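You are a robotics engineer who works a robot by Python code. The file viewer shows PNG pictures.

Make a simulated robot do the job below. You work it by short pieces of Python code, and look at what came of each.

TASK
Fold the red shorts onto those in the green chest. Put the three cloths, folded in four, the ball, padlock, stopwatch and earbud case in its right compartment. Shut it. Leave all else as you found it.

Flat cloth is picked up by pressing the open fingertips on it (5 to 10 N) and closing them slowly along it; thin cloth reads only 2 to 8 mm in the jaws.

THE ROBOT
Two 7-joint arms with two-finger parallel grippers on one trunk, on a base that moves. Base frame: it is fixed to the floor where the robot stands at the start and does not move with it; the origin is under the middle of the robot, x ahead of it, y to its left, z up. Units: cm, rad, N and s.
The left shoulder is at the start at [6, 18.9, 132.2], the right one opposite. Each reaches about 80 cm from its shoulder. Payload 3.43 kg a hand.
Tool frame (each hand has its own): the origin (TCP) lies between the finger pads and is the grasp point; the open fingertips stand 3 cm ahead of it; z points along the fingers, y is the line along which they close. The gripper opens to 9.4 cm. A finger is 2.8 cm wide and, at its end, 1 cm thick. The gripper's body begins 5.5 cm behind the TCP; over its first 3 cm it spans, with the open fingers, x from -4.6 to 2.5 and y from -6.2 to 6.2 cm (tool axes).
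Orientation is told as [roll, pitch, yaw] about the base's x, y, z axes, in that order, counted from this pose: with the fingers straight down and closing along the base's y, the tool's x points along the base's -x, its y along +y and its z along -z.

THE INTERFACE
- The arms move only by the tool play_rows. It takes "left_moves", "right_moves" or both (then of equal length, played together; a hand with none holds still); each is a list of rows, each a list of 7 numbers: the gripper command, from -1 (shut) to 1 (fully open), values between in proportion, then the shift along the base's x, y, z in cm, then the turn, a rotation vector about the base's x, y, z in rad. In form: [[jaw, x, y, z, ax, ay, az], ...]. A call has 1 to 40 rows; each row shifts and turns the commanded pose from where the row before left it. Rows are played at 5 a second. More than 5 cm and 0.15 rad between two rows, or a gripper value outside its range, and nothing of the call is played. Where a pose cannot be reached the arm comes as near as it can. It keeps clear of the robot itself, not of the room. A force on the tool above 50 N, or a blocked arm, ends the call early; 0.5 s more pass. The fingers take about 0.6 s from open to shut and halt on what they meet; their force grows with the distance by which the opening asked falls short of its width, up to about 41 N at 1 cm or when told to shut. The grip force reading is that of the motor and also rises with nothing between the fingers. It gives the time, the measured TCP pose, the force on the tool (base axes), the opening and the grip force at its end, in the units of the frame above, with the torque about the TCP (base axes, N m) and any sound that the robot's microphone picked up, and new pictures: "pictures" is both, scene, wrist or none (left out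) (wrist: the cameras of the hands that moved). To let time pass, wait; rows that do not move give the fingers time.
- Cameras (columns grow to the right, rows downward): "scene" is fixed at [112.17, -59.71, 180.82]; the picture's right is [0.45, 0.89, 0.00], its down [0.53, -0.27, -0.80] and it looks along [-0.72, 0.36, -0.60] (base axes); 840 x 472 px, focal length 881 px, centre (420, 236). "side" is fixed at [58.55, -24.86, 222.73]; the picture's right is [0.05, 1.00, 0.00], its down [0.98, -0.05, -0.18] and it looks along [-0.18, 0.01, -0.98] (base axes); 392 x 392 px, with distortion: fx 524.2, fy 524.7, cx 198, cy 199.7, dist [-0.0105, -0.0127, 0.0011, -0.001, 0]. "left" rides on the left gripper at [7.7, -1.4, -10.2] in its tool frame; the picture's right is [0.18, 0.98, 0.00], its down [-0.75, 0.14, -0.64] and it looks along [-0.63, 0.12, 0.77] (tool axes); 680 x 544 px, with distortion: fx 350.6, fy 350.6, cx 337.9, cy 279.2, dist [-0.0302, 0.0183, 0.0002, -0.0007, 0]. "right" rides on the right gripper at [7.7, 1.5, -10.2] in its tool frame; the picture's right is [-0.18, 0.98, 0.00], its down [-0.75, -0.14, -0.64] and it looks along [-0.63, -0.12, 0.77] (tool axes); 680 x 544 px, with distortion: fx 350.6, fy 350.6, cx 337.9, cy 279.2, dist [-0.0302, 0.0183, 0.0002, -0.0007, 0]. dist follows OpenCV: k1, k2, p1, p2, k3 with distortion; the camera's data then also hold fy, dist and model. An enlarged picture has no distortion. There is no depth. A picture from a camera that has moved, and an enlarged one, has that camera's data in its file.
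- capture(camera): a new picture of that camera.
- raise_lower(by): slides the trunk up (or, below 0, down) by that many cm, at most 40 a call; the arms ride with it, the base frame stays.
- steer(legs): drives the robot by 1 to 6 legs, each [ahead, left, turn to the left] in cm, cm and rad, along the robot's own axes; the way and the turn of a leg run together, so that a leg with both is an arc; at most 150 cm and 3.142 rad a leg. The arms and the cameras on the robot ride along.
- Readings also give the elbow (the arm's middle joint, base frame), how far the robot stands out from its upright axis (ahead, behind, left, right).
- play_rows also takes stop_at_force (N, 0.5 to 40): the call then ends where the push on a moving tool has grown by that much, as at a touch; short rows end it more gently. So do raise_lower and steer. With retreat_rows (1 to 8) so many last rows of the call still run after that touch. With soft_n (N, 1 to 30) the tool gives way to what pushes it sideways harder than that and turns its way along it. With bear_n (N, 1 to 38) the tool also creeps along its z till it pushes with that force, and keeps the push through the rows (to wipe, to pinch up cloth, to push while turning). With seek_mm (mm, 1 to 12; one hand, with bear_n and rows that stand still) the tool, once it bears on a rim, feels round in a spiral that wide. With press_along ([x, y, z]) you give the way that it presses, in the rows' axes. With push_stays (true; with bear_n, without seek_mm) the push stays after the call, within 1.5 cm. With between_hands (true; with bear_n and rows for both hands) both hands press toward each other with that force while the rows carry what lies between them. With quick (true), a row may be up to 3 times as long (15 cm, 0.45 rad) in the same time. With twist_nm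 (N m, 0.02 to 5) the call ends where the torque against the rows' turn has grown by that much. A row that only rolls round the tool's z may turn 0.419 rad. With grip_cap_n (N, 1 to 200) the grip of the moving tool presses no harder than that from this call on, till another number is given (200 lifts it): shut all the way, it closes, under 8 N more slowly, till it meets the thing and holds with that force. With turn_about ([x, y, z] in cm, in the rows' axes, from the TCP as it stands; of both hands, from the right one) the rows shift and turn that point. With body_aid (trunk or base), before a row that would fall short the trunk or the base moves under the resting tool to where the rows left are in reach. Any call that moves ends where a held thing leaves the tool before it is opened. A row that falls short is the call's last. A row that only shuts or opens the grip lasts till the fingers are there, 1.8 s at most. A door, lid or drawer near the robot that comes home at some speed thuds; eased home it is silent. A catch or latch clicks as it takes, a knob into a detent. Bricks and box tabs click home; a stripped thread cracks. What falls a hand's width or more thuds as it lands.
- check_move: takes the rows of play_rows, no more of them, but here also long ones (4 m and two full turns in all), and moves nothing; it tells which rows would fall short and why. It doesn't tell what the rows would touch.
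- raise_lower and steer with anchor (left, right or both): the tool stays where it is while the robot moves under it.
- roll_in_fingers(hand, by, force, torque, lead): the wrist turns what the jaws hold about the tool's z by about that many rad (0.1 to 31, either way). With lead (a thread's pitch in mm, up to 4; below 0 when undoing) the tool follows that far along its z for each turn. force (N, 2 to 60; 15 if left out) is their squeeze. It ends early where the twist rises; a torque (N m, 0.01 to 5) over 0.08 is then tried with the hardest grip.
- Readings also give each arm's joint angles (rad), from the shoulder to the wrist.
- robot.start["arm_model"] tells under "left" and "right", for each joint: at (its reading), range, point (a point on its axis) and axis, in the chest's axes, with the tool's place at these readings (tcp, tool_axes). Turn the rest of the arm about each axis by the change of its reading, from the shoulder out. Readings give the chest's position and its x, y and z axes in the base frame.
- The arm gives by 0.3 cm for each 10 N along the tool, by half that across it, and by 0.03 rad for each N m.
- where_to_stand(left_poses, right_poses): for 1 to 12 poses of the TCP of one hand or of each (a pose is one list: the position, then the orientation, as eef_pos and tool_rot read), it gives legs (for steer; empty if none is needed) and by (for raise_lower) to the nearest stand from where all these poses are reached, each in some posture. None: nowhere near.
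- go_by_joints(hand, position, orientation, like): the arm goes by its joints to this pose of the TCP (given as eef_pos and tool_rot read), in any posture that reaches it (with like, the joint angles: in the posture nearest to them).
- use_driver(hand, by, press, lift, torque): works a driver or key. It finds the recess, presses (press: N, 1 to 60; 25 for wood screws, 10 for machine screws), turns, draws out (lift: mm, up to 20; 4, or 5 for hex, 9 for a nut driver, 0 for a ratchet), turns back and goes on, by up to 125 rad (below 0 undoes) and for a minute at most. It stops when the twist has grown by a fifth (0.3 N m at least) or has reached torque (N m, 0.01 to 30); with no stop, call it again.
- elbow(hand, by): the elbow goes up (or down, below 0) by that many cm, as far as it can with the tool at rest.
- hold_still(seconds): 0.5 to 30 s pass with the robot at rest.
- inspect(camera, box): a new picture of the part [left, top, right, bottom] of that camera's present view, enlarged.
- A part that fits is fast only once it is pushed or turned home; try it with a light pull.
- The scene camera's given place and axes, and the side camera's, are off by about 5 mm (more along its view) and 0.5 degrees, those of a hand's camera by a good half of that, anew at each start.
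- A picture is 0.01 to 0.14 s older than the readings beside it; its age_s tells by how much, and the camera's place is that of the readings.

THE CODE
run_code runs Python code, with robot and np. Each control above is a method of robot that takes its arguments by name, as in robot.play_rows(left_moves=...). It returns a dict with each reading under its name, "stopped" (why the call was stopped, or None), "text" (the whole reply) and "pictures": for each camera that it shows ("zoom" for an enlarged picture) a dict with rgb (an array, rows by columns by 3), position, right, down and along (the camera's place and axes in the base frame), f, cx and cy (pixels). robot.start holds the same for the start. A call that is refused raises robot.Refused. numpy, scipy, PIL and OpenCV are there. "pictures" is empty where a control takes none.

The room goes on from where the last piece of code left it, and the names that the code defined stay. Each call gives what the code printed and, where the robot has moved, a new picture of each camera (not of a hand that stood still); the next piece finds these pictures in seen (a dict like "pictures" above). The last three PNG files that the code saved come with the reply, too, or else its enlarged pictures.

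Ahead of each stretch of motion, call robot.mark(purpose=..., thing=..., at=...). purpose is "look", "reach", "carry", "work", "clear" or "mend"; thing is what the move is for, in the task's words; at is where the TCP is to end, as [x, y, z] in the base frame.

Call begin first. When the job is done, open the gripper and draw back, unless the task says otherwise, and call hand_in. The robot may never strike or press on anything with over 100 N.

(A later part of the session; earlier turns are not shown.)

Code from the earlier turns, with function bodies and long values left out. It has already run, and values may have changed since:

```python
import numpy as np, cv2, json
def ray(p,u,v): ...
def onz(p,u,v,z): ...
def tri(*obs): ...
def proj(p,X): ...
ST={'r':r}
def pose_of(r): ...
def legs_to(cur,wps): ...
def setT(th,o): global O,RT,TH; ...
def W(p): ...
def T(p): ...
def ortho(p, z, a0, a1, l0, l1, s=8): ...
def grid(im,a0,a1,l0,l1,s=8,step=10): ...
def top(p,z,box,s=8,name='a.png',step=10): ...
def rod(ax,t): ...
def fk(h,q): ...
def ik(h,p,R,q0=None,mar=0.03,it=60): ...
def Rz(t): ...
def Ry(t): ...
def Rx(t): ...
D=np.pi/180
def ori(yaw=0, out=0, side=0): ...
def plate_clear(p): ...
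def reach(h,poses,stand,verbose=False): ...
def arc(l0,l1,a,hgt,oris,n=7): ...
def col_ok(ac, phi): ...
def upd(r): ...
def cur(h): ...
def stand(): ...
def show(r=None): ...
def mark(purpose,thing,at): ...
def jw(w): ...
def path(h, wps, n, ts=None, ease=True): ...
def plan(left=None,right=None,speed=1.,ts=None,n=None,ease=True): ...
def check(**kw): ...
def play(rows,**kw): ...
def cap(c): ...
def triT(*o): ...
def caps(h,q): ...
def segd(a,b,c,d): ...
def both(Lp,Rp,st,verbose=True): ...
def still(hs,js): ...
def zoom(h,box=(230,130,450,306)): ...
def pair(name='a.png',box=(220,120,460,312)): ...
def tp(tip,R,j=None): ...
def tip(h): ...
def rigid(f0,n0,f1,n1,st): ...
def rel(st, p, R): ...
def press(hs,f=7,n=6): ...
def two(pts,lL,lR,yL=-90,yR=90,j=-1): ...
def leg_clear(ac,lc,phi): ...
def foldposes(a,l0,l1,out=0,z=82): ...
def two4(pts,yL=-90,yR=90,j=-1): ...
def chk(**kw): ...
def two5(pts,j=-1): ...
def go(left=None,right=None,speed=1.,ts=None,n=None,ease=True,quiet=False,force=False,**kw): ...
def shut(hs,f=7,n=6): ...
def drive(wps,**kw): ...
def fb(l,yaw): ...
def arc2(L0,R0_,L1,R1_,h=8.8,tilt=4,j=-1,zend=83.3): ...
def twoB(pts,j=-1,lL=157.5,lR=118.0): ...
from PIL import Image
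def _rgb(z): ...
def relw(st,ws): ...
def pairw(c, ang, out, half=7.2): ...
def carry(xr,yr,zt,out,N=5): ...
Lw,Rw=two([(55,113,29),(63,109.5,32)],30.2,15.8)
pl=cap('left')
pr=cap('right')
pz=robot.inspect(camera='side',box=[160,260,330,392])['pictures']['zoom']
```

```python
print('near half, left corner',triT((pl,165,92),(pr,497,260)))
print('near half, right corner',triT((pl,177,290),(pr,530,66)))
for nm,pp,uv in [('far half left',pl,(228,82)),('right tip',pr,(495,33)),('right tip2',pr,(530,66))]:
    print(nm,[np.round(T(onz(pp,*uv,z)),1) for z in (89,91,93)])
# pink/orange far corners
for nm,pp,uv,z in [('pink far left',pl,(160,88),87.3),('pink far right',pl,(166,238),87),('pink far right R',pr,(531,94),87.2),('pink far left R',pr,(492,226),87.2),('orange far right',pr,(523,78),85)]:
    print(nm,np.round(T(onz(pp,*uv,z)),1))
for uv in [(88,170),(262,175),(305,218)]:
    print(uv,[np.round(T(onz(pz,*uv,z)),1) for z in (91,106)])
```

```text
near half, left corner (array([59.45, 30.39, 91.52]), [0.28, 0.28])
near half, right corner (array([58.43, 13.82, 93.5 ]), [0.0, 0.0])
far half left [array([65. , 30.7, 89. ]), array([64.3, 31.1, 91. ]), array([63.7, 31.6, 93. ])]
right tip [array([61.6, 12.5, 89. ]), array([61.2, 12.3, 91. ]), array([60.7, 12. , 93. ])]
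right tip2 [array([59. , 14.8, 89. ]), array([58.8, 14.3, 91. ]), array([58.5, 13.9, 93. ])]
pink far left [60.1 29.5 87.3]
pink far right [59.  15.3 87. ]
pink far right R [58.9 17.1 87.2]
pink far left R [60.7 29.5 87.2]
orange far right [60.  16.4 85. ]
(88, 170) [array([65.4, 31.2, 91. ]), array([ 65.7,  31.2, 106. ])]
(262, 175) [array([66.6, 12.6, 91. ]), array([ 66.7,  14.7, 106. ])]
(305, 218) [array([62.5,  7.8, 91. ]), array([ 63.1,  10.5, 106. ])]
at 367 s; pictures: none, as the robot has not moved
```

```python
pts1=[(64.6,107.3,35),(65.7,104.6,37),(65.5,103.0,37)]
pts2=[(60.5,102.3,35),(55.3,101.0,32),(51,98.4,29),(47.7,94.6,26),(45.8,90.6,23),(45.0,88.6,22)]
Lw,Rw=two(pts1+pts2,30.6,16.2)
print(chk(left=Lw,right=Rw,speed=0.6))
mark('carry','blue cloth',[43.9,30.6,91.4])
Lw,Rw=two(pts1,30.6,16.2)
r=go(left=Lw,right=Rw,n=7)
```

```text
every row is in reach
t 369.9 stopped None stand [ -8.24  36.22  -1.64 131.54]
  left [ 63.6   30.72 105.45] dir [ 0.6  0.  -0.8] y [0.8  0.01 0.6 ] w 0.42 grip 9.2 F [-0.71 -1.41 -1.8 ] q [-0.4   1.51 -0.11  0.66 -0.52  0.53 -0.76]
  right [ 63.67  16.38 105.47] dir [ 0.6  0.  -0.8] y [-0.8  0.  -0.6] w 0.33 grip 5.2 F [-0.64  1.73  0.  ] q [-0.02  1.33 -0.16  1.16  0.04  0.15 -1.61]
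  > left joints allow a turn about the tool's z of: [2.094, -3.84]
  > right joints allow a turn about the tool's z of: [4.712, -1.396]
  > stops so far: 1
at 370 s; pictures: scene, right, left, side
```

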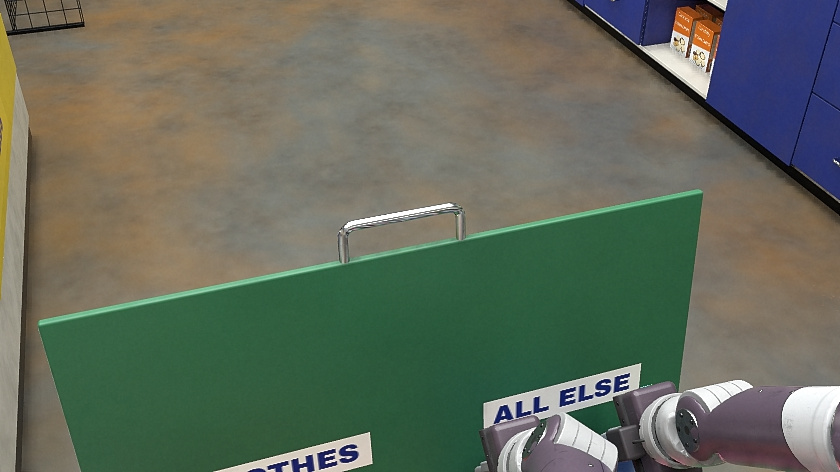

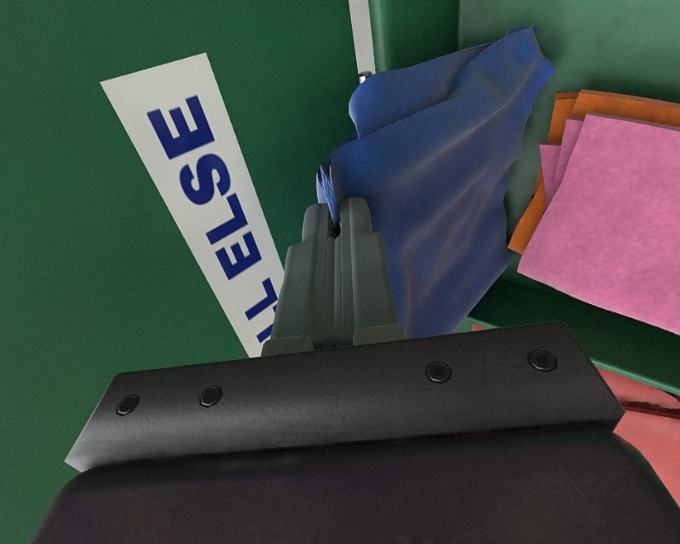

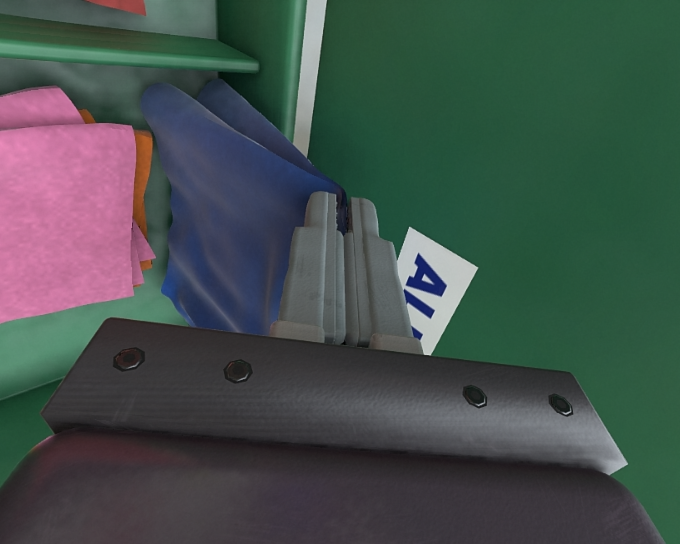

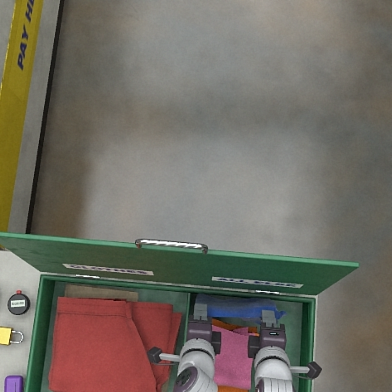

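```python
Lw,Rw=two(pts2,30.6,16.2)
r=go(left=Lw,right=Rw,speed=0.55)
```

```text
t 374.9 stopped None stand [ -8.24  36.22  -1.52 131.41]
  left [43.9  30.68 91.37] dir [ 0.37 -0.   -0.93] y [0.93 0.   0.37] w 0.45 grip 9.5 F [-0.54 -0.48 -0.9 ] q [-0.54  1.16  0.43  1.13 -1.19  0.22  0.14]
  right [43.84 16.16 91.38] dir [ 0.38 -0.   -0.92] y [-0.92 -0.   -0.38] w 0.33 grip 5.1 F [-0.07  0.5   0.  ] q [-0.01  1.21  0.17  1.63 -0.02 -0.26 -1.57]
  > left joints allow a turn about the tool's z of: [3.316, -3.665]
  > right joints allow a turn about the tool's z of: [4.538, -1.396]
  > stops so far: 1
at 375 s; pictures: scene, right, left, side
```

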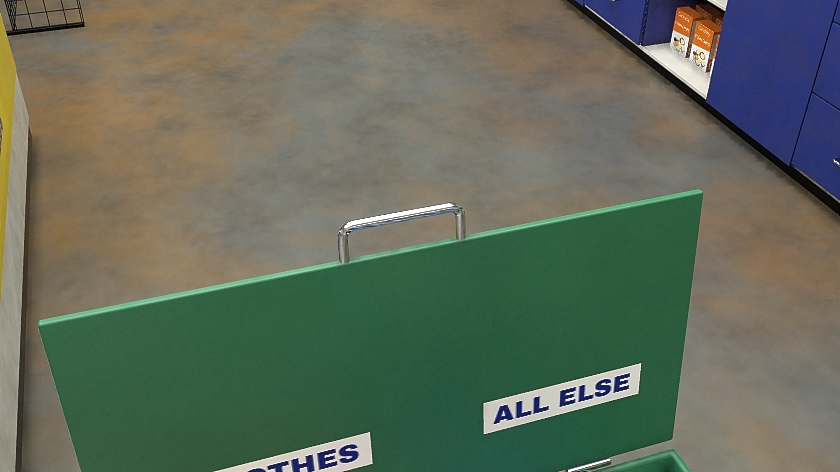

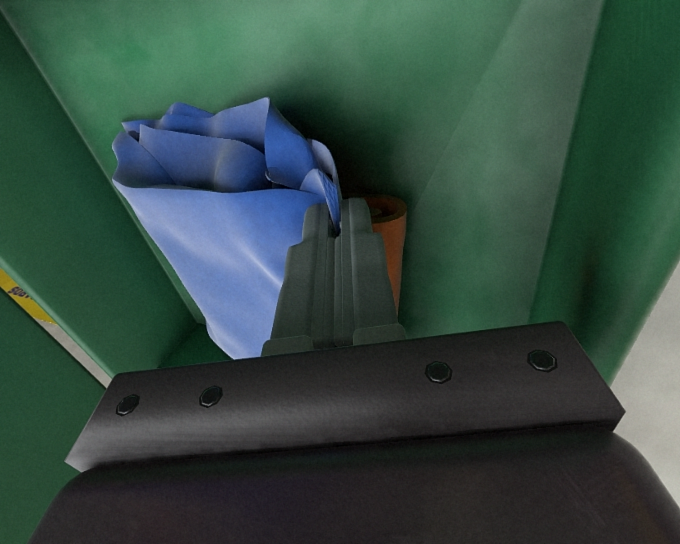

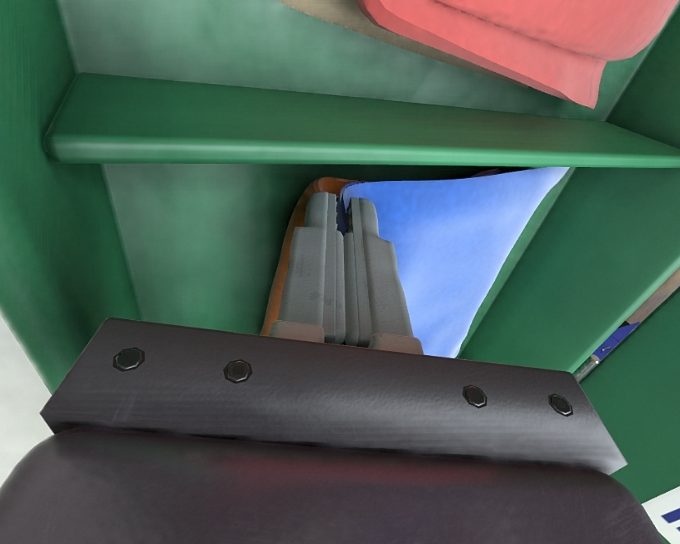

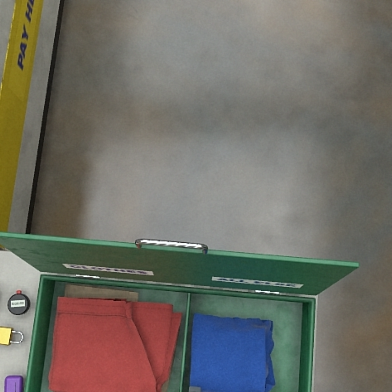

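```python
pz=robot.inspect(camera='side',box=[170,272,310,392])['pictures']['zoom']
Image.fromarray(pz['rgb']).resize((900,int(900*pz['rgb'].shape[0]/pz['rgb'].shape[1])),Image.BICUBIC).save('/tmp/a.png')
top(pz,88,(38,72,0,38),20,'/tmp/b.png',5)
zr=zoom('right',(90,70,420,334)); Image.fromarray(_rgb(zr)).save('/tmp/c.png')
```

```text
at 375 s; pictures: a.png, b.png, c.png
```

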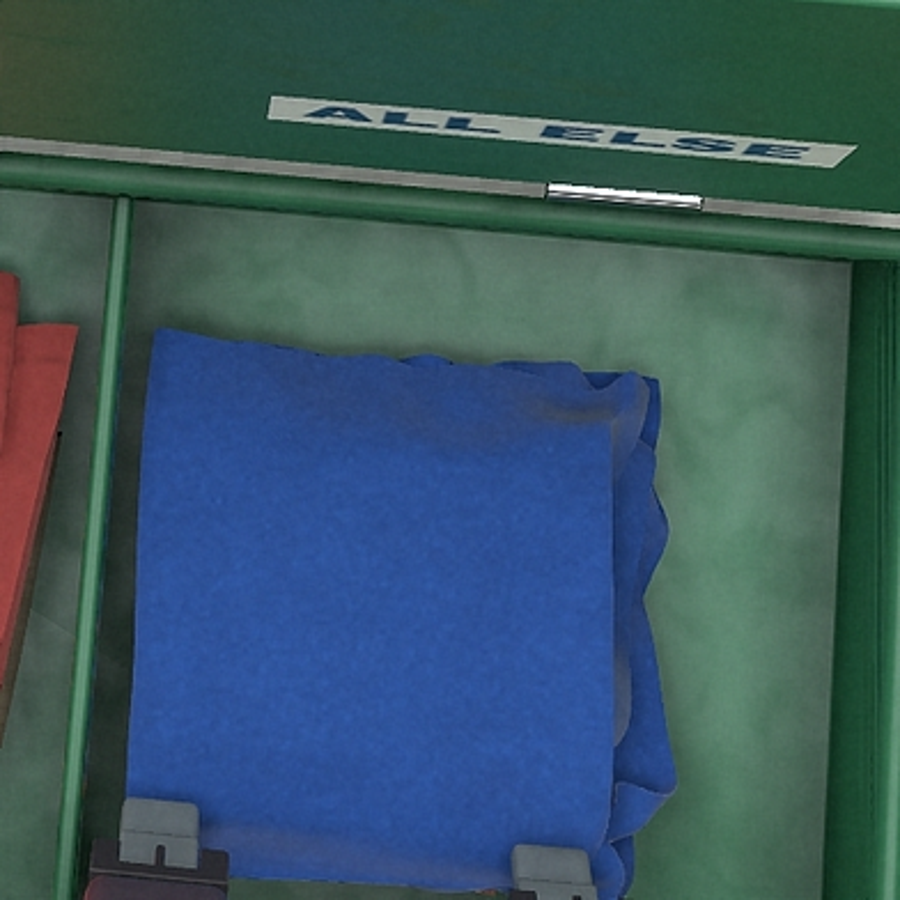

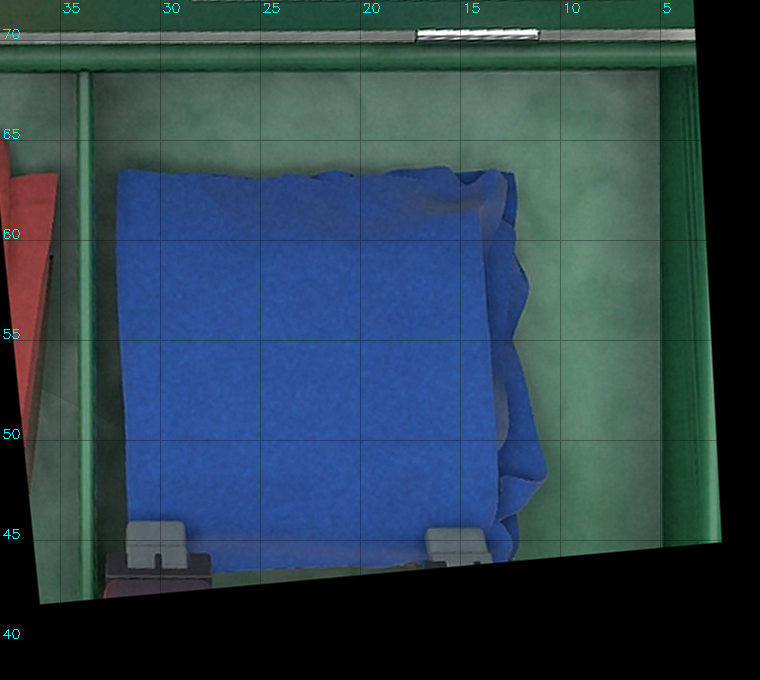

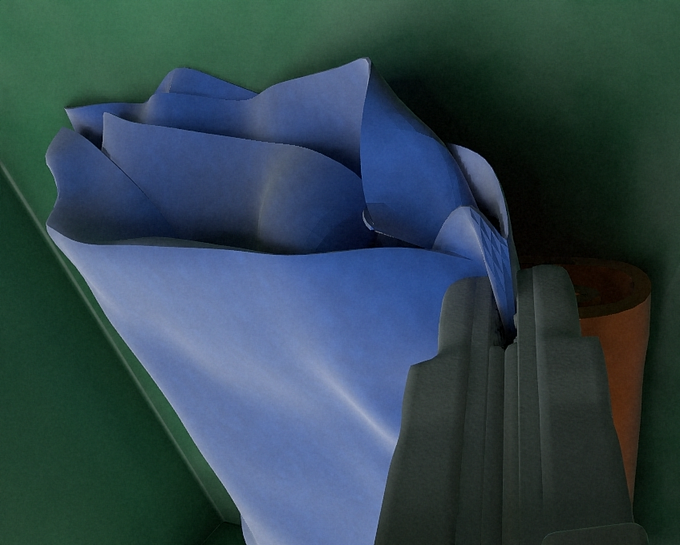

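```python
j=jw(3.6)
Lw,Rw=two([(45.0,88.7,22)],30.6,16.2,j=j)
pts=[(43.6,89.3,21),(42.2,90.4,19),(41.5,94,16),(41,101,14)]
L2,R2=two(pts,30.6,16.2,j=j)
t=chk(left=L2,right=R2,ts=[0.2,0.42,0.65,1],n=10); print(t)
if 'every row' in t:
    mark('clear','blue cloth',[40.3,30.6,104])
    go(left=Lw,right=Rw,n=3,quiet=True)
    r=go(left=L2,right=R2,ts=[0.2,0.42,0.65,1],n=10)
    pz=robot.inspect(camera='side',box=[170,272,310,392])['pictures']['zoom']
    top(pz,88,(38,72,0,38),20,'/tmp/b.png',5)
```

```text
every row is in reach
t 379.1 stopped None stand [ -8.24  36.22  -1.52 131.41]
  left [ 40.18  30.68 103.89] dir [ 0.25 -0.   -0.97] y [ 0.97 -0.    0.25] w 3.63 grip 0.1 F [-0.32  0.16 -0.6 ] q [-0.56  0.93  0.07  1.66 -0.48  0.29 -0.54]
  right [ 40.26  16.2  103.86] dir [ 0.24 -0.   -0.97] y [-0.97  0.01 -0.24] w 3.63 grip 0.1 F [-0.67 -0.29  0.1 ] q [-0.01  0.82  0.12  1.91  0.05  0.05 -1.63]
  > left joints allow a turn about the tool's z of: [2.443, -3.665]
  > right joints allow a turn about the tool's z of: [4.712, -1.571]
  > stops so far: 1
at 379 s; pictures: scene, right, left, side, b.png
```

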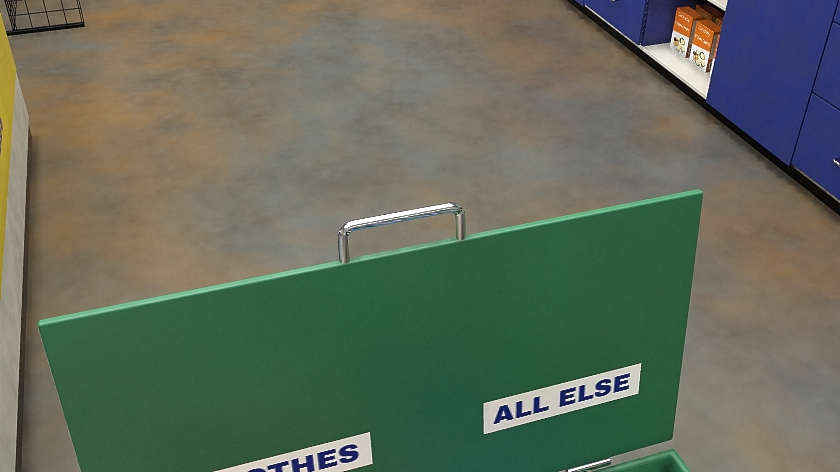

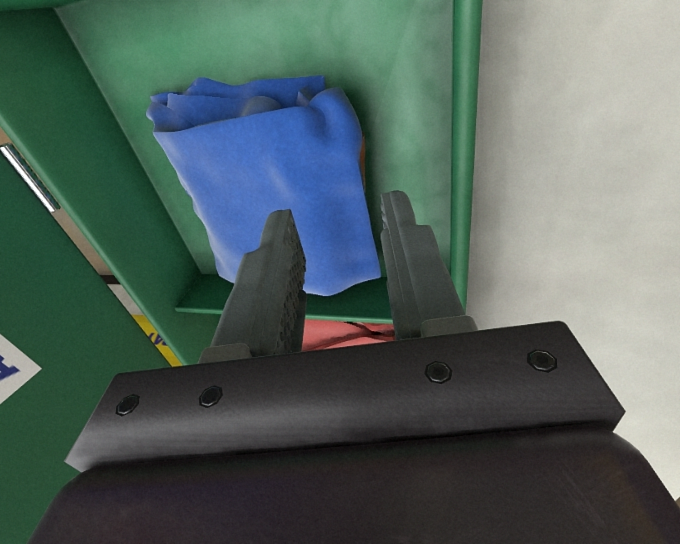

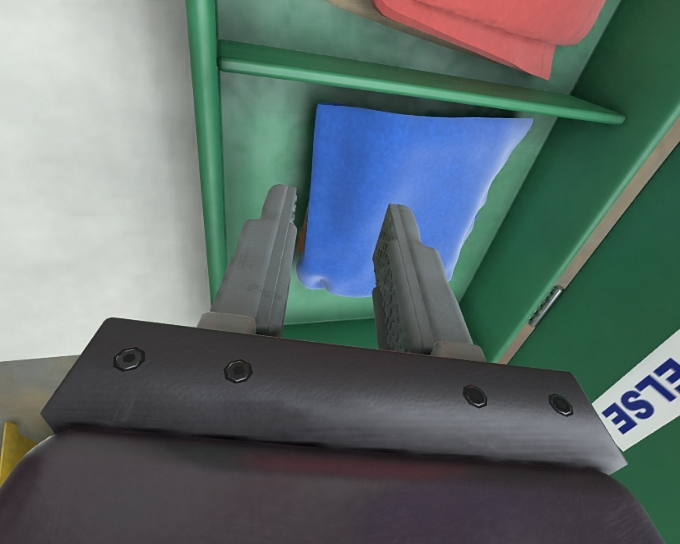

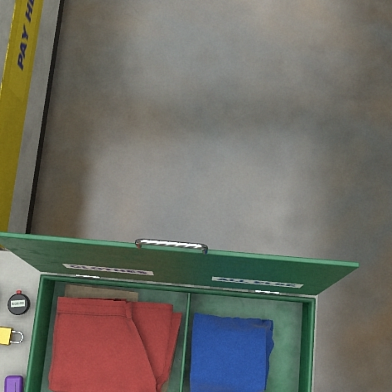

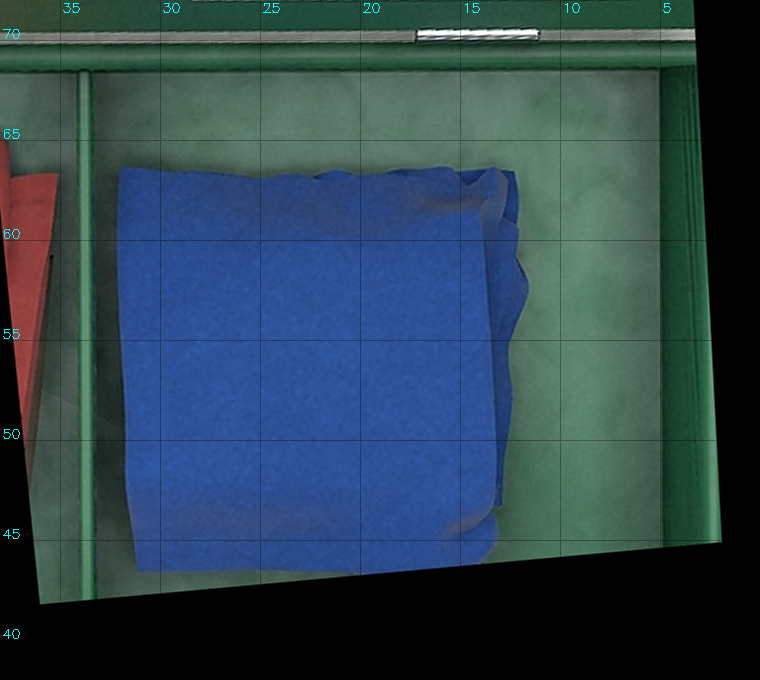

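```python
zr=zoom('right',(130,50,410,274)); Image.fromarray(_rgb(zr)).save('/tmp/a.png')
pl=cap('left'); pr=cap('right')
print('far left corner',triT((pl,532,119),(pz,*proj(pz,W([63.5,32.1,88]))[0])))
print('near left corner',triT((pl,317,104),(pr,381,277)))
pi=robot.inspect(camera='side',box=[0,282,70,392])['pictures']['zoom']
print(pi['rgb'].shape)
Image.fromarray(pi['rgb']).resize((pi['rgb'].shape[1]*2,pi['rgb'].shape[0]*2),Image.BICUBIC).save('/tmp/b.png')
top(pi,83.5,(35,70,66,92),24,'/tmp/c.png',5)
```

```text
far left corner (array([63.44, 32.3 , 84.95]), [0.2, 0.2])
near left corner (array([42.82, 31.67, 86.56]), [0.15, 0.15])
(392, 392, 3)
at 379 s; pictures: a.png, b.png, c.png
```

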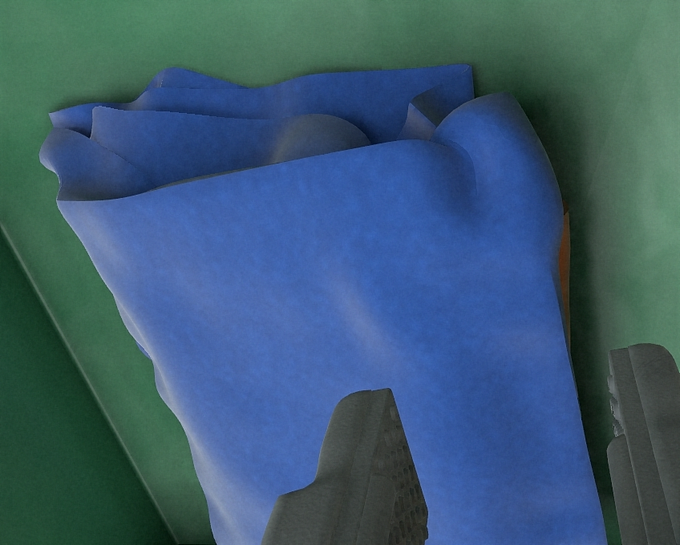

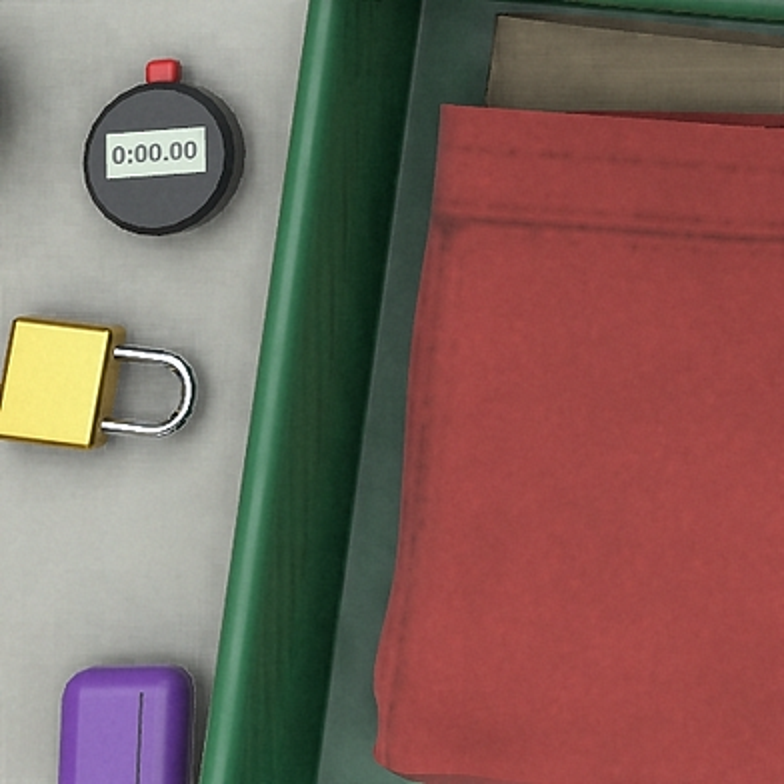

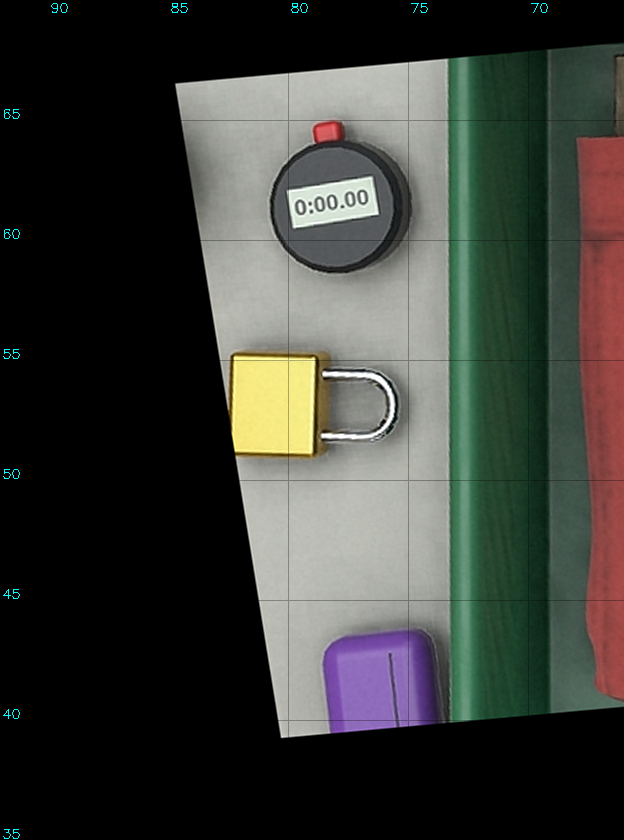

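```python
top(pr,82.7,(32,72,0,38),18,'/tmp/a.png',5)
top(pr,86.5,(32,72,0,38),18,'/tmp/b.png',5)
top(pl,86.5,(32,72,0,38),18,'/tmp/c.png',5)
for nm,pp,uv,z in [('front rim inner R',pr,(455,100),92),('front rim outer R',pr,(480,100),92),('front rim inner L',pl,(219,100),92),('front rim outer L',pl,(192,100),92)]:
    print(nm,np.round(T(onz(pp,*uv,z)),1))
```

```text
front rim inner R [36.1 14.3 92. ]
front rim outer R [34.8 14.5 92. ]
front rim inner L [35.9 32.6 92. ]
front rim outer L [34.6 32.5 92. ]
at 379 s; pictures: a.png, b.png, c.png
```

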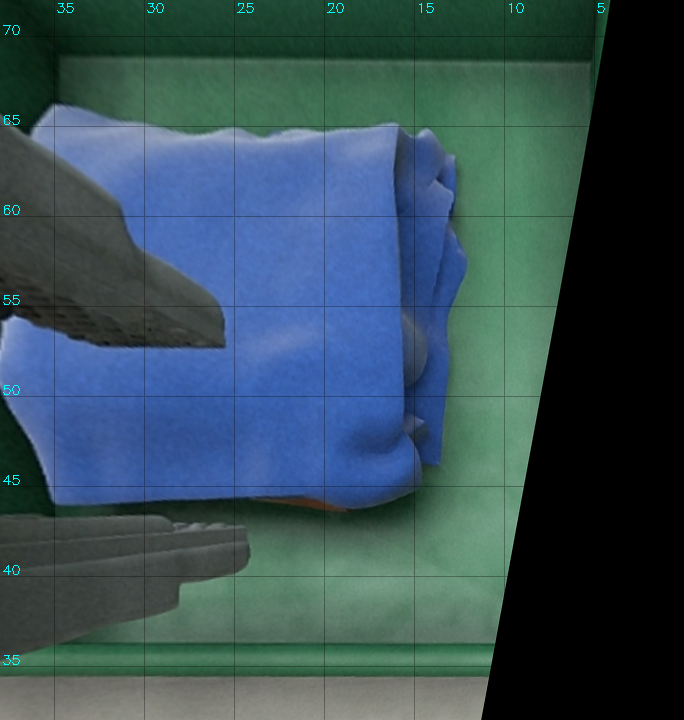

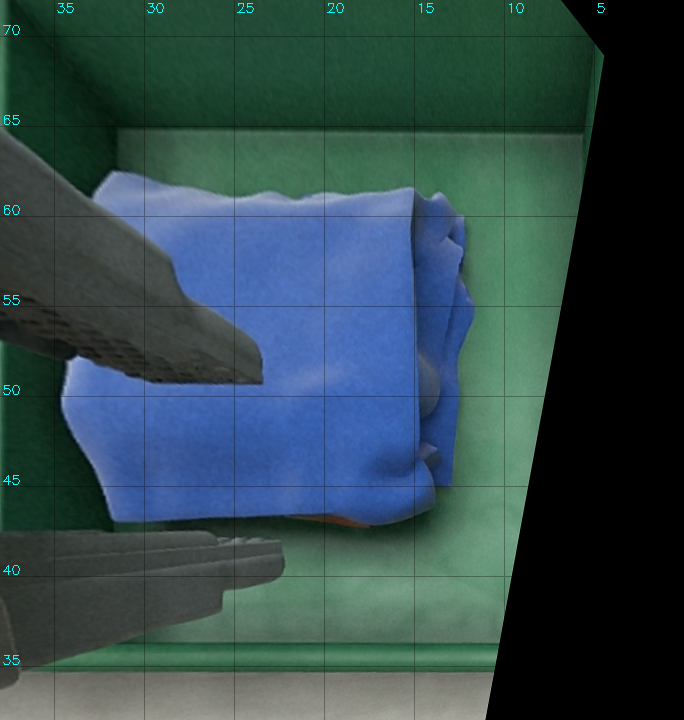

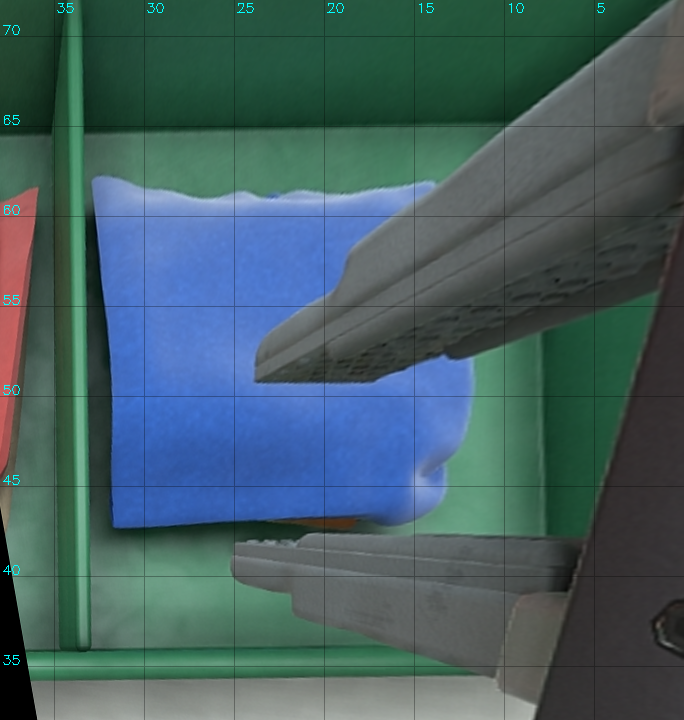

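```python
def rq(h,pose,st,q0=None):
    ac,lc,phi,zc=st;Rr=Rz(phi*D)
    if q0 is None:q0=np.array(ST['r'][h+'_joint angles'])
    q,e,pts=ik(h,Rr.T@(np.array(pose[0],float)-[ac,lc,zc]),Rr.T@pose[1],q0,it=150)
    return round(float(e),2),np.round(q,2),np.round(Rr@pts[3]+[ac,lc,zc],0)
for zc in (126,120,115):
    print('zc',zc)
    for lc in (84,90):
        st_=(-4.5,lc,0,zc)
        for o in (12,20): print(' ball',lc,o,rq('left',([61.3,87.5,86],ori(0,o)),st_))
        print(' padlock',lc,rq('right',([53.2,80.5,85.2],ori(90,0)),st_))
    st_=(-4.5,92,0,zc)
    for o in (0,8,15): print(' watch',o,rq('right',tp([61.4,78,82.2],ori(0,o)),st_))
    print(' earbud',rq('left',tp([40.7,76,82.4],ori(-90,0)),st_))
    st_=(-4.5,36,0,zc)
    for sd in (0,-8): print(' ball put',sd,rq('left',([40,13.5,87],ori(0,0,sd)),st_))
    print(' pad put',rq('right',([47.5,9.9,86.2],ori(90,0)),st_))
    print(' watch put',rq('right',([55,8.8,86.2],ori(90,0)),st_))
    print(' ear put',rq('left',([39.6,25,86.2],ori(0,0)),st_))
```

```text
zc 126
 ball 84 12 (1.96, array([-0.27,  1.8 , -0.16,  0.48, -0.07,  0.79,  0.31]), array([ 30.,  95., 113.]))
 ball 84 20 (0.01, array([-0.28,  1.77, -0.15,  0.58, -0.17,  0.61,  0.41]), array([ 31.,  94., 119.]))
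 padlock 84 (0.0, array([-0.29,  1.69, -0.18,  0.81,  0.  ,  0.82, -1.28]), array([ 32.,  74., 122.]))
 ball 90 12 (3.13, array([-0.37,  1.81, -0.17,  0.46, -0.09,  0.77,  0.42]), array([ 29.,  98., 113.]))
 ball 90 20 (1.3, array([-0.39,  1.74, -0.11,  0.57, -0.21,  0.61,  0.53]), array([ 29.,  98., 114.]))
 padlock 90 (0.0, array([-0.18,  1.61, -0.14,  0.95,  0.  ,  0.73, -1.39]), array([ 33.,  77., 124.]))
 watch 0 (3.22, array([-0.08,  1.95, -0.42,  0.6 ,  0.  ,  0.93,  0.08]), array([ 32.,  76., 118.]))
 watch 8 (3.92, array([-0.08,  1.88, -0.2 ,  0.4 , -0.01,  0.92,  0.09]), array([ 30.,  76., 111.]))
 watch 15 (0.01, array([-0.09,  1.75, -0.21,  0.76, -0.04,  0.58,  0.12]), array([ 33.,  76., 120.]))
 earbud (0.02, array([-0.73,  1.59, -0.13,  0.95, -0.  ,  0.72, -0.84]), array([ 25.,  90., 124.]))
 ball put 0 (0.66, array([-0.82,  1.76, -0.24,  0.67, -0.  ,  0.93,  0.82]), array([ 23.,  32., 120.]))
 ball put -8 (0.0, array([-0.79,  1.64, -0.14,  0.78,  0.14,  0.76,  0.69]), array([ 24.,  32., 122.]))
 pad put (0.0, array([ 0.16,  1.35,  0.02,  1.33,  0.  ,  0.45, -1.73]), array([ 33.,  12., 130.]))
 watch put (0.02, array([ 0.16,  1.66, -0.15,  0.81,  0.  ,  0.83, -1.73]), array([ 33.,  12., 122.]))
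 ear put (0.0, array([-0.67,  1.37,  0.05,  1.19, -0.  ,  0.53,  0.67]), array([ 26.,  35., 128.]))
zc 120
 ball 84 12 (0.08, array([-0.27,  1.75, -0.21,  0.47, -0.07,  0.93,  0.31]), array([ 32.,  94., 114.]))
 ball 84 20 (0.01, array([-0.28,  1.52, -0.1 ,  0.85, -0.19,  0.55,  0.43]), array([ 32.,  94., 120.]))
 padlock 84 (0.0, array([-0.29,  1.49, -0.16,  1.01,  0.  ,  0.81, -1.28]), array([ 32.,  74., 122.]))
 ball 90 12 (1.45, array([-0.37,  1.88, -0.42,  0.52, -0.09,  0.93,  0.41]), array([ 31.,  98., 114.]))
 ball 90 20 (0.02, array([-0.39,  1.69, -0.18,  0.59, -0.19,  0.73,  0.51]), array([ 31.,  97., 116.]))
 padlock 90 (0.01, array([-0.18,  1.42, -0.13,  1.12,  0.  ,  0.73, -1.39]), array([ 33.,  77., 123.]))
 watch 0 (2.46, array([-0.08,  1.77, -0.42,  0.79,  0.  ,  0.93,  0.08]), array([ 33.,  76., 117.]))
 watch 8 (0.02, array([-0.08,  1.69, -0.23,  0.65, -0.01,  0.89,  0.09]), array([ 33.,  76., 116.]))
 watch 15 (0.02, array([-0.09,  1.52, -0.17,  0.98, -0.04,  0.55,  0.12]), array([ 33.,  76., 121.]))
 earbud (0.0, array([-0.73,  1.41, -0.12,  1.12, -0.  ,  0.73, -0.84]), array([ 25.,  90., 124.]))
 ball put 0 (0.39, array([-0.82,  1.56, -0.21,  0.85, -0.  ,  0.93,  0.82]), array([ 23.,  31., 120.]))
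 ball put -8 (0.0, array([-0.79,  1.44, -0.12,  0.97,  0.14,  0.75,  0.69]), array([ 24.,  32., 123.]))
 pad put (0.01, array([ 0.16,  1.18,  0.02,  1.45,  0.  ,  0.5 , -1.73]), array([ 32.,  12., 129.]))
 watch put (0.0, array([ 0.16,  1.45, -0.14,  1.  ,  0.  ,  0.82, -1.73]), array([ 33.,  12., 123.]))
 ear put (0.0, array([-0.67,  1.2 ,  0.04,  1.32, -0.  ,  0.57,  0.67]), array([ 26.,  36., 128.]))
zc 115
 ball 84 12 (0.0, array([-0.27,  1.55, -0.21,  0.71, -0.07,  0.89,  0.31]), array([ 32.,  94., 115.]))
 ball 84 20 (0.0, array([-0.28,  1.38, -0.1 ,  0.97, -0.18,  0.57,  0.42]), array([ 32.,  94., 119.]))
 padlock 84 (0.0, array([-0.29,  1.35, -0.17,  1.11,  0.  ,  0.84, -1.28]), array([ 32.,  74., 121.]))
 ball 90 12 (1.04, array([-0.37,  1.7 , -0.39,  0.68, -0.09,  0.93,  0.41]), array([ 31.,  97., 114.]))
 ball 90 20 (0.0, array([-0.39,  1.51, -0.16,  0.77, -0.2 ,  0.71,  0.52]), array([ 31.,  97., 116.]))
 padlock 90 (0.01, array([-0.18,  1.3 , -0.14,  1.21,  0.  ,  0.77, -1.39]), array([ 32.,  77., 123.]))
 watch 0 (2.43, array([-0.08,  1.58, -0.35,  0.9 ,  0.  ,  0.93,  0.08]), array([ 33.,  76., 117.]))
 watch 8 (0.0, array([-0.08,  1.52, -0.21,  0.82, -0.01,  0.88,  0.09]), array([ 33.,  76., 117.]))
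 watch 15 (0.01, array([-0.09,  1.38, -0.16,  1.09, -0.04,  0.58,  0.12]), array([ 33.,  76., 120.]))
 earbud (0.0, array([-0.73,  1.28, -0.13,  1.21, -0.  ,  0.78, -0.84]), array([ 25.,  90., 123.]))
 ball put 0 (0.61, array([-0.82,  1.41, -0.21,  0.99, -0.  ,  0.93,  0.82]), array([ 23.,  32., 120.]))
 ball put -8 (0.0, array([-0.79,  1.32, -0.13,  1.06,  0.14,  0.79,  0.69]), array([ 24.,  33., 122.]))
 pad put (0.01, array([ 0.16,  1.06, -0.01,  1.53,  0.  ,  0.56, -1.73]), array([ 30.,  13., 128.]))
 watch put (0.02, array([ 0.16,  1.33, -0.14,  1.1 ,  0.  ,  0.86, -1.73]), array([ 32.,  12., 122.]))
 ear put (0.0, array([-0.67,  1.08,  0.02,  1.41, -0.  ,  0.63,  0.67]), array([ 25.,  37., 126.]))
at 379 s; pictures: none, as the robot has not moved
```

```python
mark('reach','ball',[58,87.5,96])
r=upd(robot.raise_lower(by=-11,anchor='both')); show()
r=drive([(-5,84,0)])
jb=jw(8.4)
Rb=ori(0,20); zb=Rb[:,2]
Cb=np.array([61.3,87.5,85.1])
Lw=[(Cb-zb*11,Rb,jb)]
Rw=[([48,66,104],ori(90,0),jw(6.2))]
print(chk(left=Lw,right=Rw))
```

```text
t 381.5 stopped None stand [ -8.24  36.22  -1.52 120.69]
  left [ 40.24  30.64 103.95] dir [ 0.25 -0.   -0.97] y [ 0.97 -0.    0.25] w 3.63 grip 0.1 F [-0.55  0.33 -0.8 ] q [-0.56  0.71  0.01  1.72 -0.28  0.5  -0.76]
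  right [ 40.25  16.17 103.95] dir [ 0.24  0.   -0.97] y [-0.97  0.01 -0.24] w 3.63 grip 0.1 F [-0.16 -0.32 -0.3 ] q [-0.01  0.56  0.05  1.97  0.01  0.31 -1.59]
  > stops so far: 1
t 384.5 stopped None stand [ -4.91  83.6   -0.15 120.66]
  left [ 43.63  79.26 103.88] dir [ 0.25  0.01 -0.97] y [0.97 0.02 0.25] w 3.63 grip 0.1 F [-0.31  0.06 -0.3 ] q [-0.56  0.71  0.01  1.72 -0.29  0.51 -0.75]
  right [ 44.1   64.87 103.88] dir [ 0.24  0.01 -0.97] y [-0.97 -0.02 -0.24] w 3.63 grip 0.0 F [-0.54 -0.48  0.  ] q [-0.01  0.56  0.05  1.97  0.01  0.31 -1.59]
  > stops so far: 1
every row is in reach
at 384 s; pictures: scene, right, left, side
```

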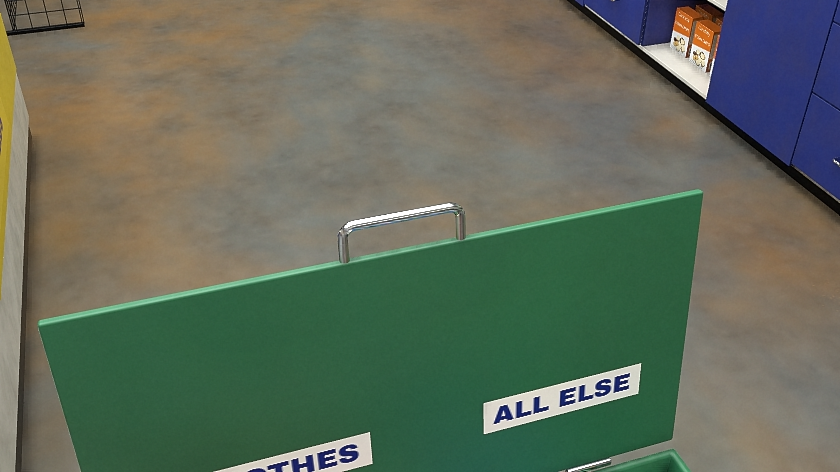

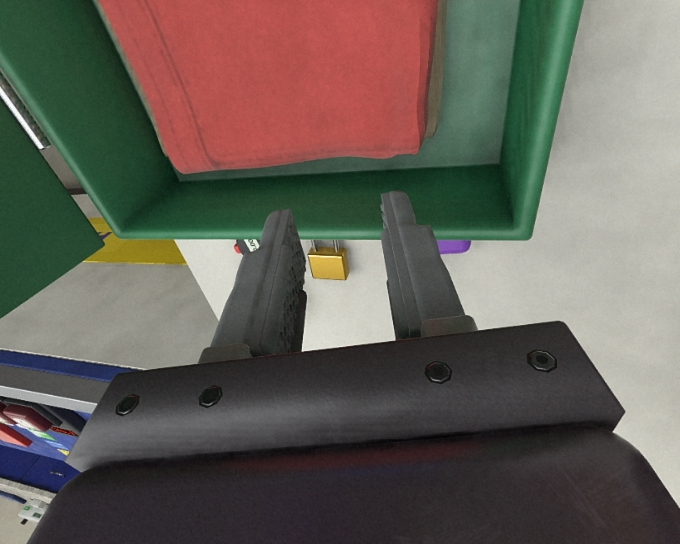

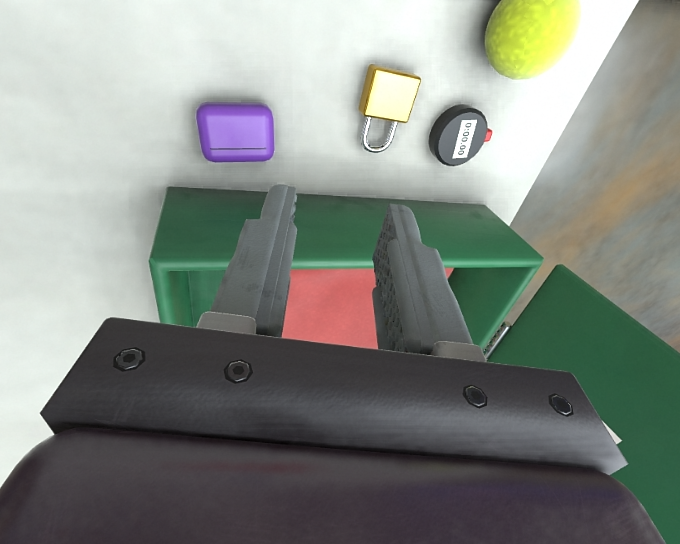

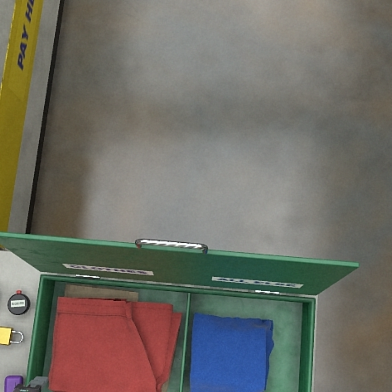

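```python
pA=cap('left'); pAr=cap('right')
top(pA,83.6,(33,70,68,95),22,'/tmp/a.png',5)
def ballfit(p,rad=None):
    im=p['rgb'].astype(float); m=((im[...,0]+im[...,1])/2-im[...,2]>55)&(im[...,1]>im[...,0]-12)&(im[...,0]>0.6*im[...,1])
    m=cv2.morphologyEx(m.astype(np.uint8),cv2.MORPH_OPEN,np.ones((3,3),np.uint8))
    cs,_=cv2.findContours(m,cv2.RETR_EXTERNAL,cv2.CHAIN_APPROX_NONE); c=max(cs,key=cv2.contourArea)
    hull=cv2.convexHull(c)[:,0,:]; H,Wd=m.shape
    hull=[q for q in hull if 2<q[0]<Wd-3 and 2<q[1]<H-3]
    ds=np.array([ray(p,*q)[1] for q in hull]); o=np.array(p['position'])
    for _ in range(3):
        n=np.linalg.lstsq(ds,np.ones(len(ds)),rcond=None)[0]; res=ds@n-1; ds=ds[np.abs(res)<=max(2*res.std(),1e-5)]
    ca=1/np.linalg.norm(n); d=n*ca; sa=np.sqrt(1-ca*ca)
    return o,d,sa,len(ds)
o,d,sa,n_=ballfit(pA)
for zt in (81.7,82.0):
    t=(o[2]-zt)/(sa-d[2]); print(zt,T(o+d*t).round(2),'r',round(t*sa,2),n_)
print('padlock top corners',[T(onz(pA,*uv,83.6)).round(1) for uv in [(376,67),(421,79),(408,122),(361,113)]])
```

```text
81.7 [62.62 87.63 84.78] r 3.08 26
82.0 [62.4  87.62 85.05] r 3.05 26
padlock top corners [array([51.1, 83.1, 83.6]), array([55.3, 82.9, 83.6]), array([55.3, 79.4, 83.6]), array([50.7, 79.5, 83.6])]
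at 384 s; pictures: a.png
```

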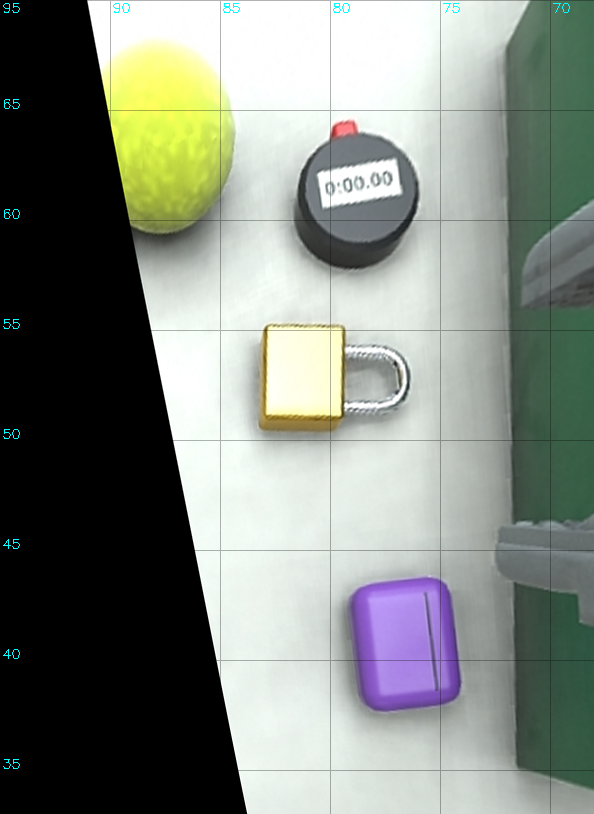

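```python
Rb=ori(0,22); zb=Rb[:,2]; Cb=np.array([62.3,87.7,85.0])
mark('reach','ball',list(Cb-zb*1.0))
r=go(left=[(Cb-zb*10,Rb,jb)])
pB=cap('left'); o2,d2,sa2,n_=ballfit(pB)
for zt in (81.7,82.0):
    t=(o2[2]-zt)/(sa2-d2[2]); print(zt,T(o2+d2*t).round(2),'r',round(t*sa2,2),n_)
A_=np.zeros((3,3));b_=np.zeros(3)
for oo,dd in((o,d),(o2,d2)):
    M=np.eye(3)-np.outer(dd,dd);A_+=M;b_+=M@oo
X=np.linalg.solve(A_,b_);print(T(X),np.linalg.norm(X-o2)*sa2)
```

```text
t 387.8 stopped None stand [ -4.91  83.6   -0.15 120.66]
  left [58.6  87.89 94.22] dir [ 0.38  0.   -0.93] y [0. 1. 0.] w 8.25 grip 0.1 F [-0.54  0.23 -0.9 ] q [-0.29  1.12  0.04  1.22 -0.29  0.4   0.54]
  right [ 44.1   65.05 103.9 ] dir [ 0.24  0.01 -0.97] y [-0.97 -0.02 -0.24] w 3.63 grip 0.0 F [-0.4  -0.06  0.1 ] q [-0.01  0.56  0.05  1.97  0.01  0.31 -1.59]
  > left joints allow a turn about the tool's z of: [3.491, -2.443]
  > stops so far: 1
81.7 [62.91 87.43 84.86] r 3.16 44
82.0 [62.67 87.41 85.11] r 3.11 44
[61.31 87.46 86.46] 2.8397323149341642
at 388 s; pictures: scene, left, side
```

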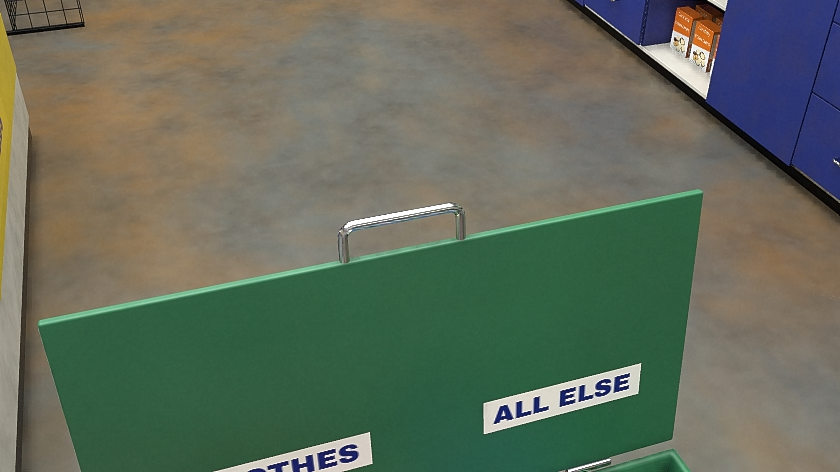

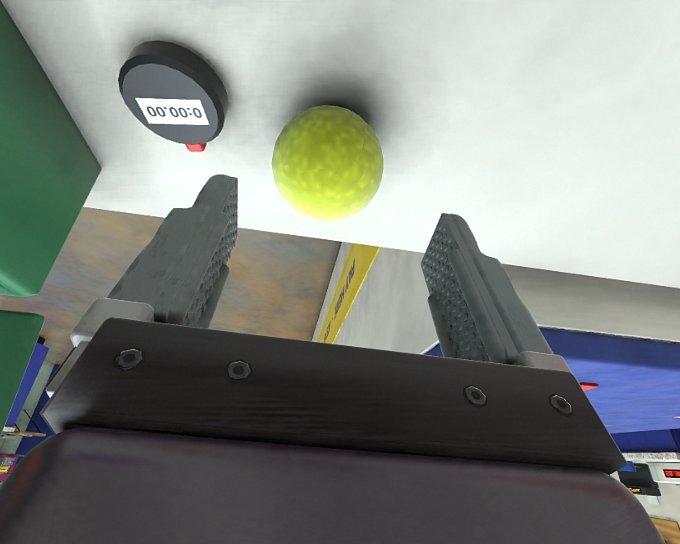

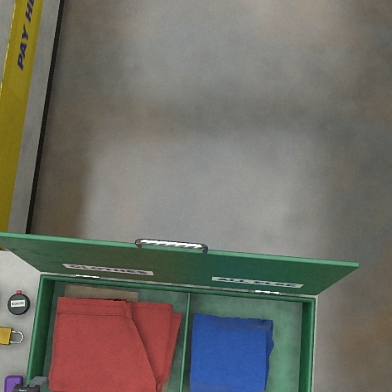

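```python
Cb=np.array([62.55,87.45,85.1])
r=go(left=[(Cb-zb*1.0,Rb,jw(7.9))],n=6)
r=play({'left_moves':[[-1,0,0,0,0,0,0]]},grip_cap_n=18); show()
```

```text
t 389.4 stopped None stand [ -4.91  83.6   -0.15 120.67]
  left [62.16 87.44 86.11] dir [ 0.38 -0.   -0.93] y [ 0.  1. -0.] w 7.95 grip 0.0 F [-0.83  0.19 -1.2 ] q [-0.27  1.5  -0.04  0.82 -0.21  0.5   0.44]
  right [ 44.11  65.06 103.9 ] dir [ 0.24  0.01 -0.97] y [-0.97 -0.02 -0.24] w 3.63 grip 0.1 F [-0.48 -0.17  0.1 ] q [-0.01  0.56  0.05  1.98  0.01  0.31 -1.59]
  > left joints allow a turn about the tool's z of: [3.316, -2.443]
  > stops so far: 1
t 391.4 stopped None stand [ -4.91  83.6   -0.15 120.66]
  left [62.13 87.4  86.05] dir [ 0.37 -0.   -0.93] y [ 0.  1. -0.] w 6.09 grip 15.6 F [-0.2  -0.03 -0.7 ] q [-0.27  1.5  -0.04  0.82 -0.21  0.5   0.44]
  right [ 44.12  65.06 103.89] dir [ 0.24  0.01 -0.97] y [-0.97 -0.02 -0.24] w 3.63 grip 0.1 F [-0.48 -0.17  0.2 ] q [-0.01  0.56  0.05  1.98  0.01  0.31 -1.59]
  > left joints allow a turn about the tool's z of: [3.316, -2.443]
  > stops so far: 1
at 391 s; pictures: scene, left, side
```

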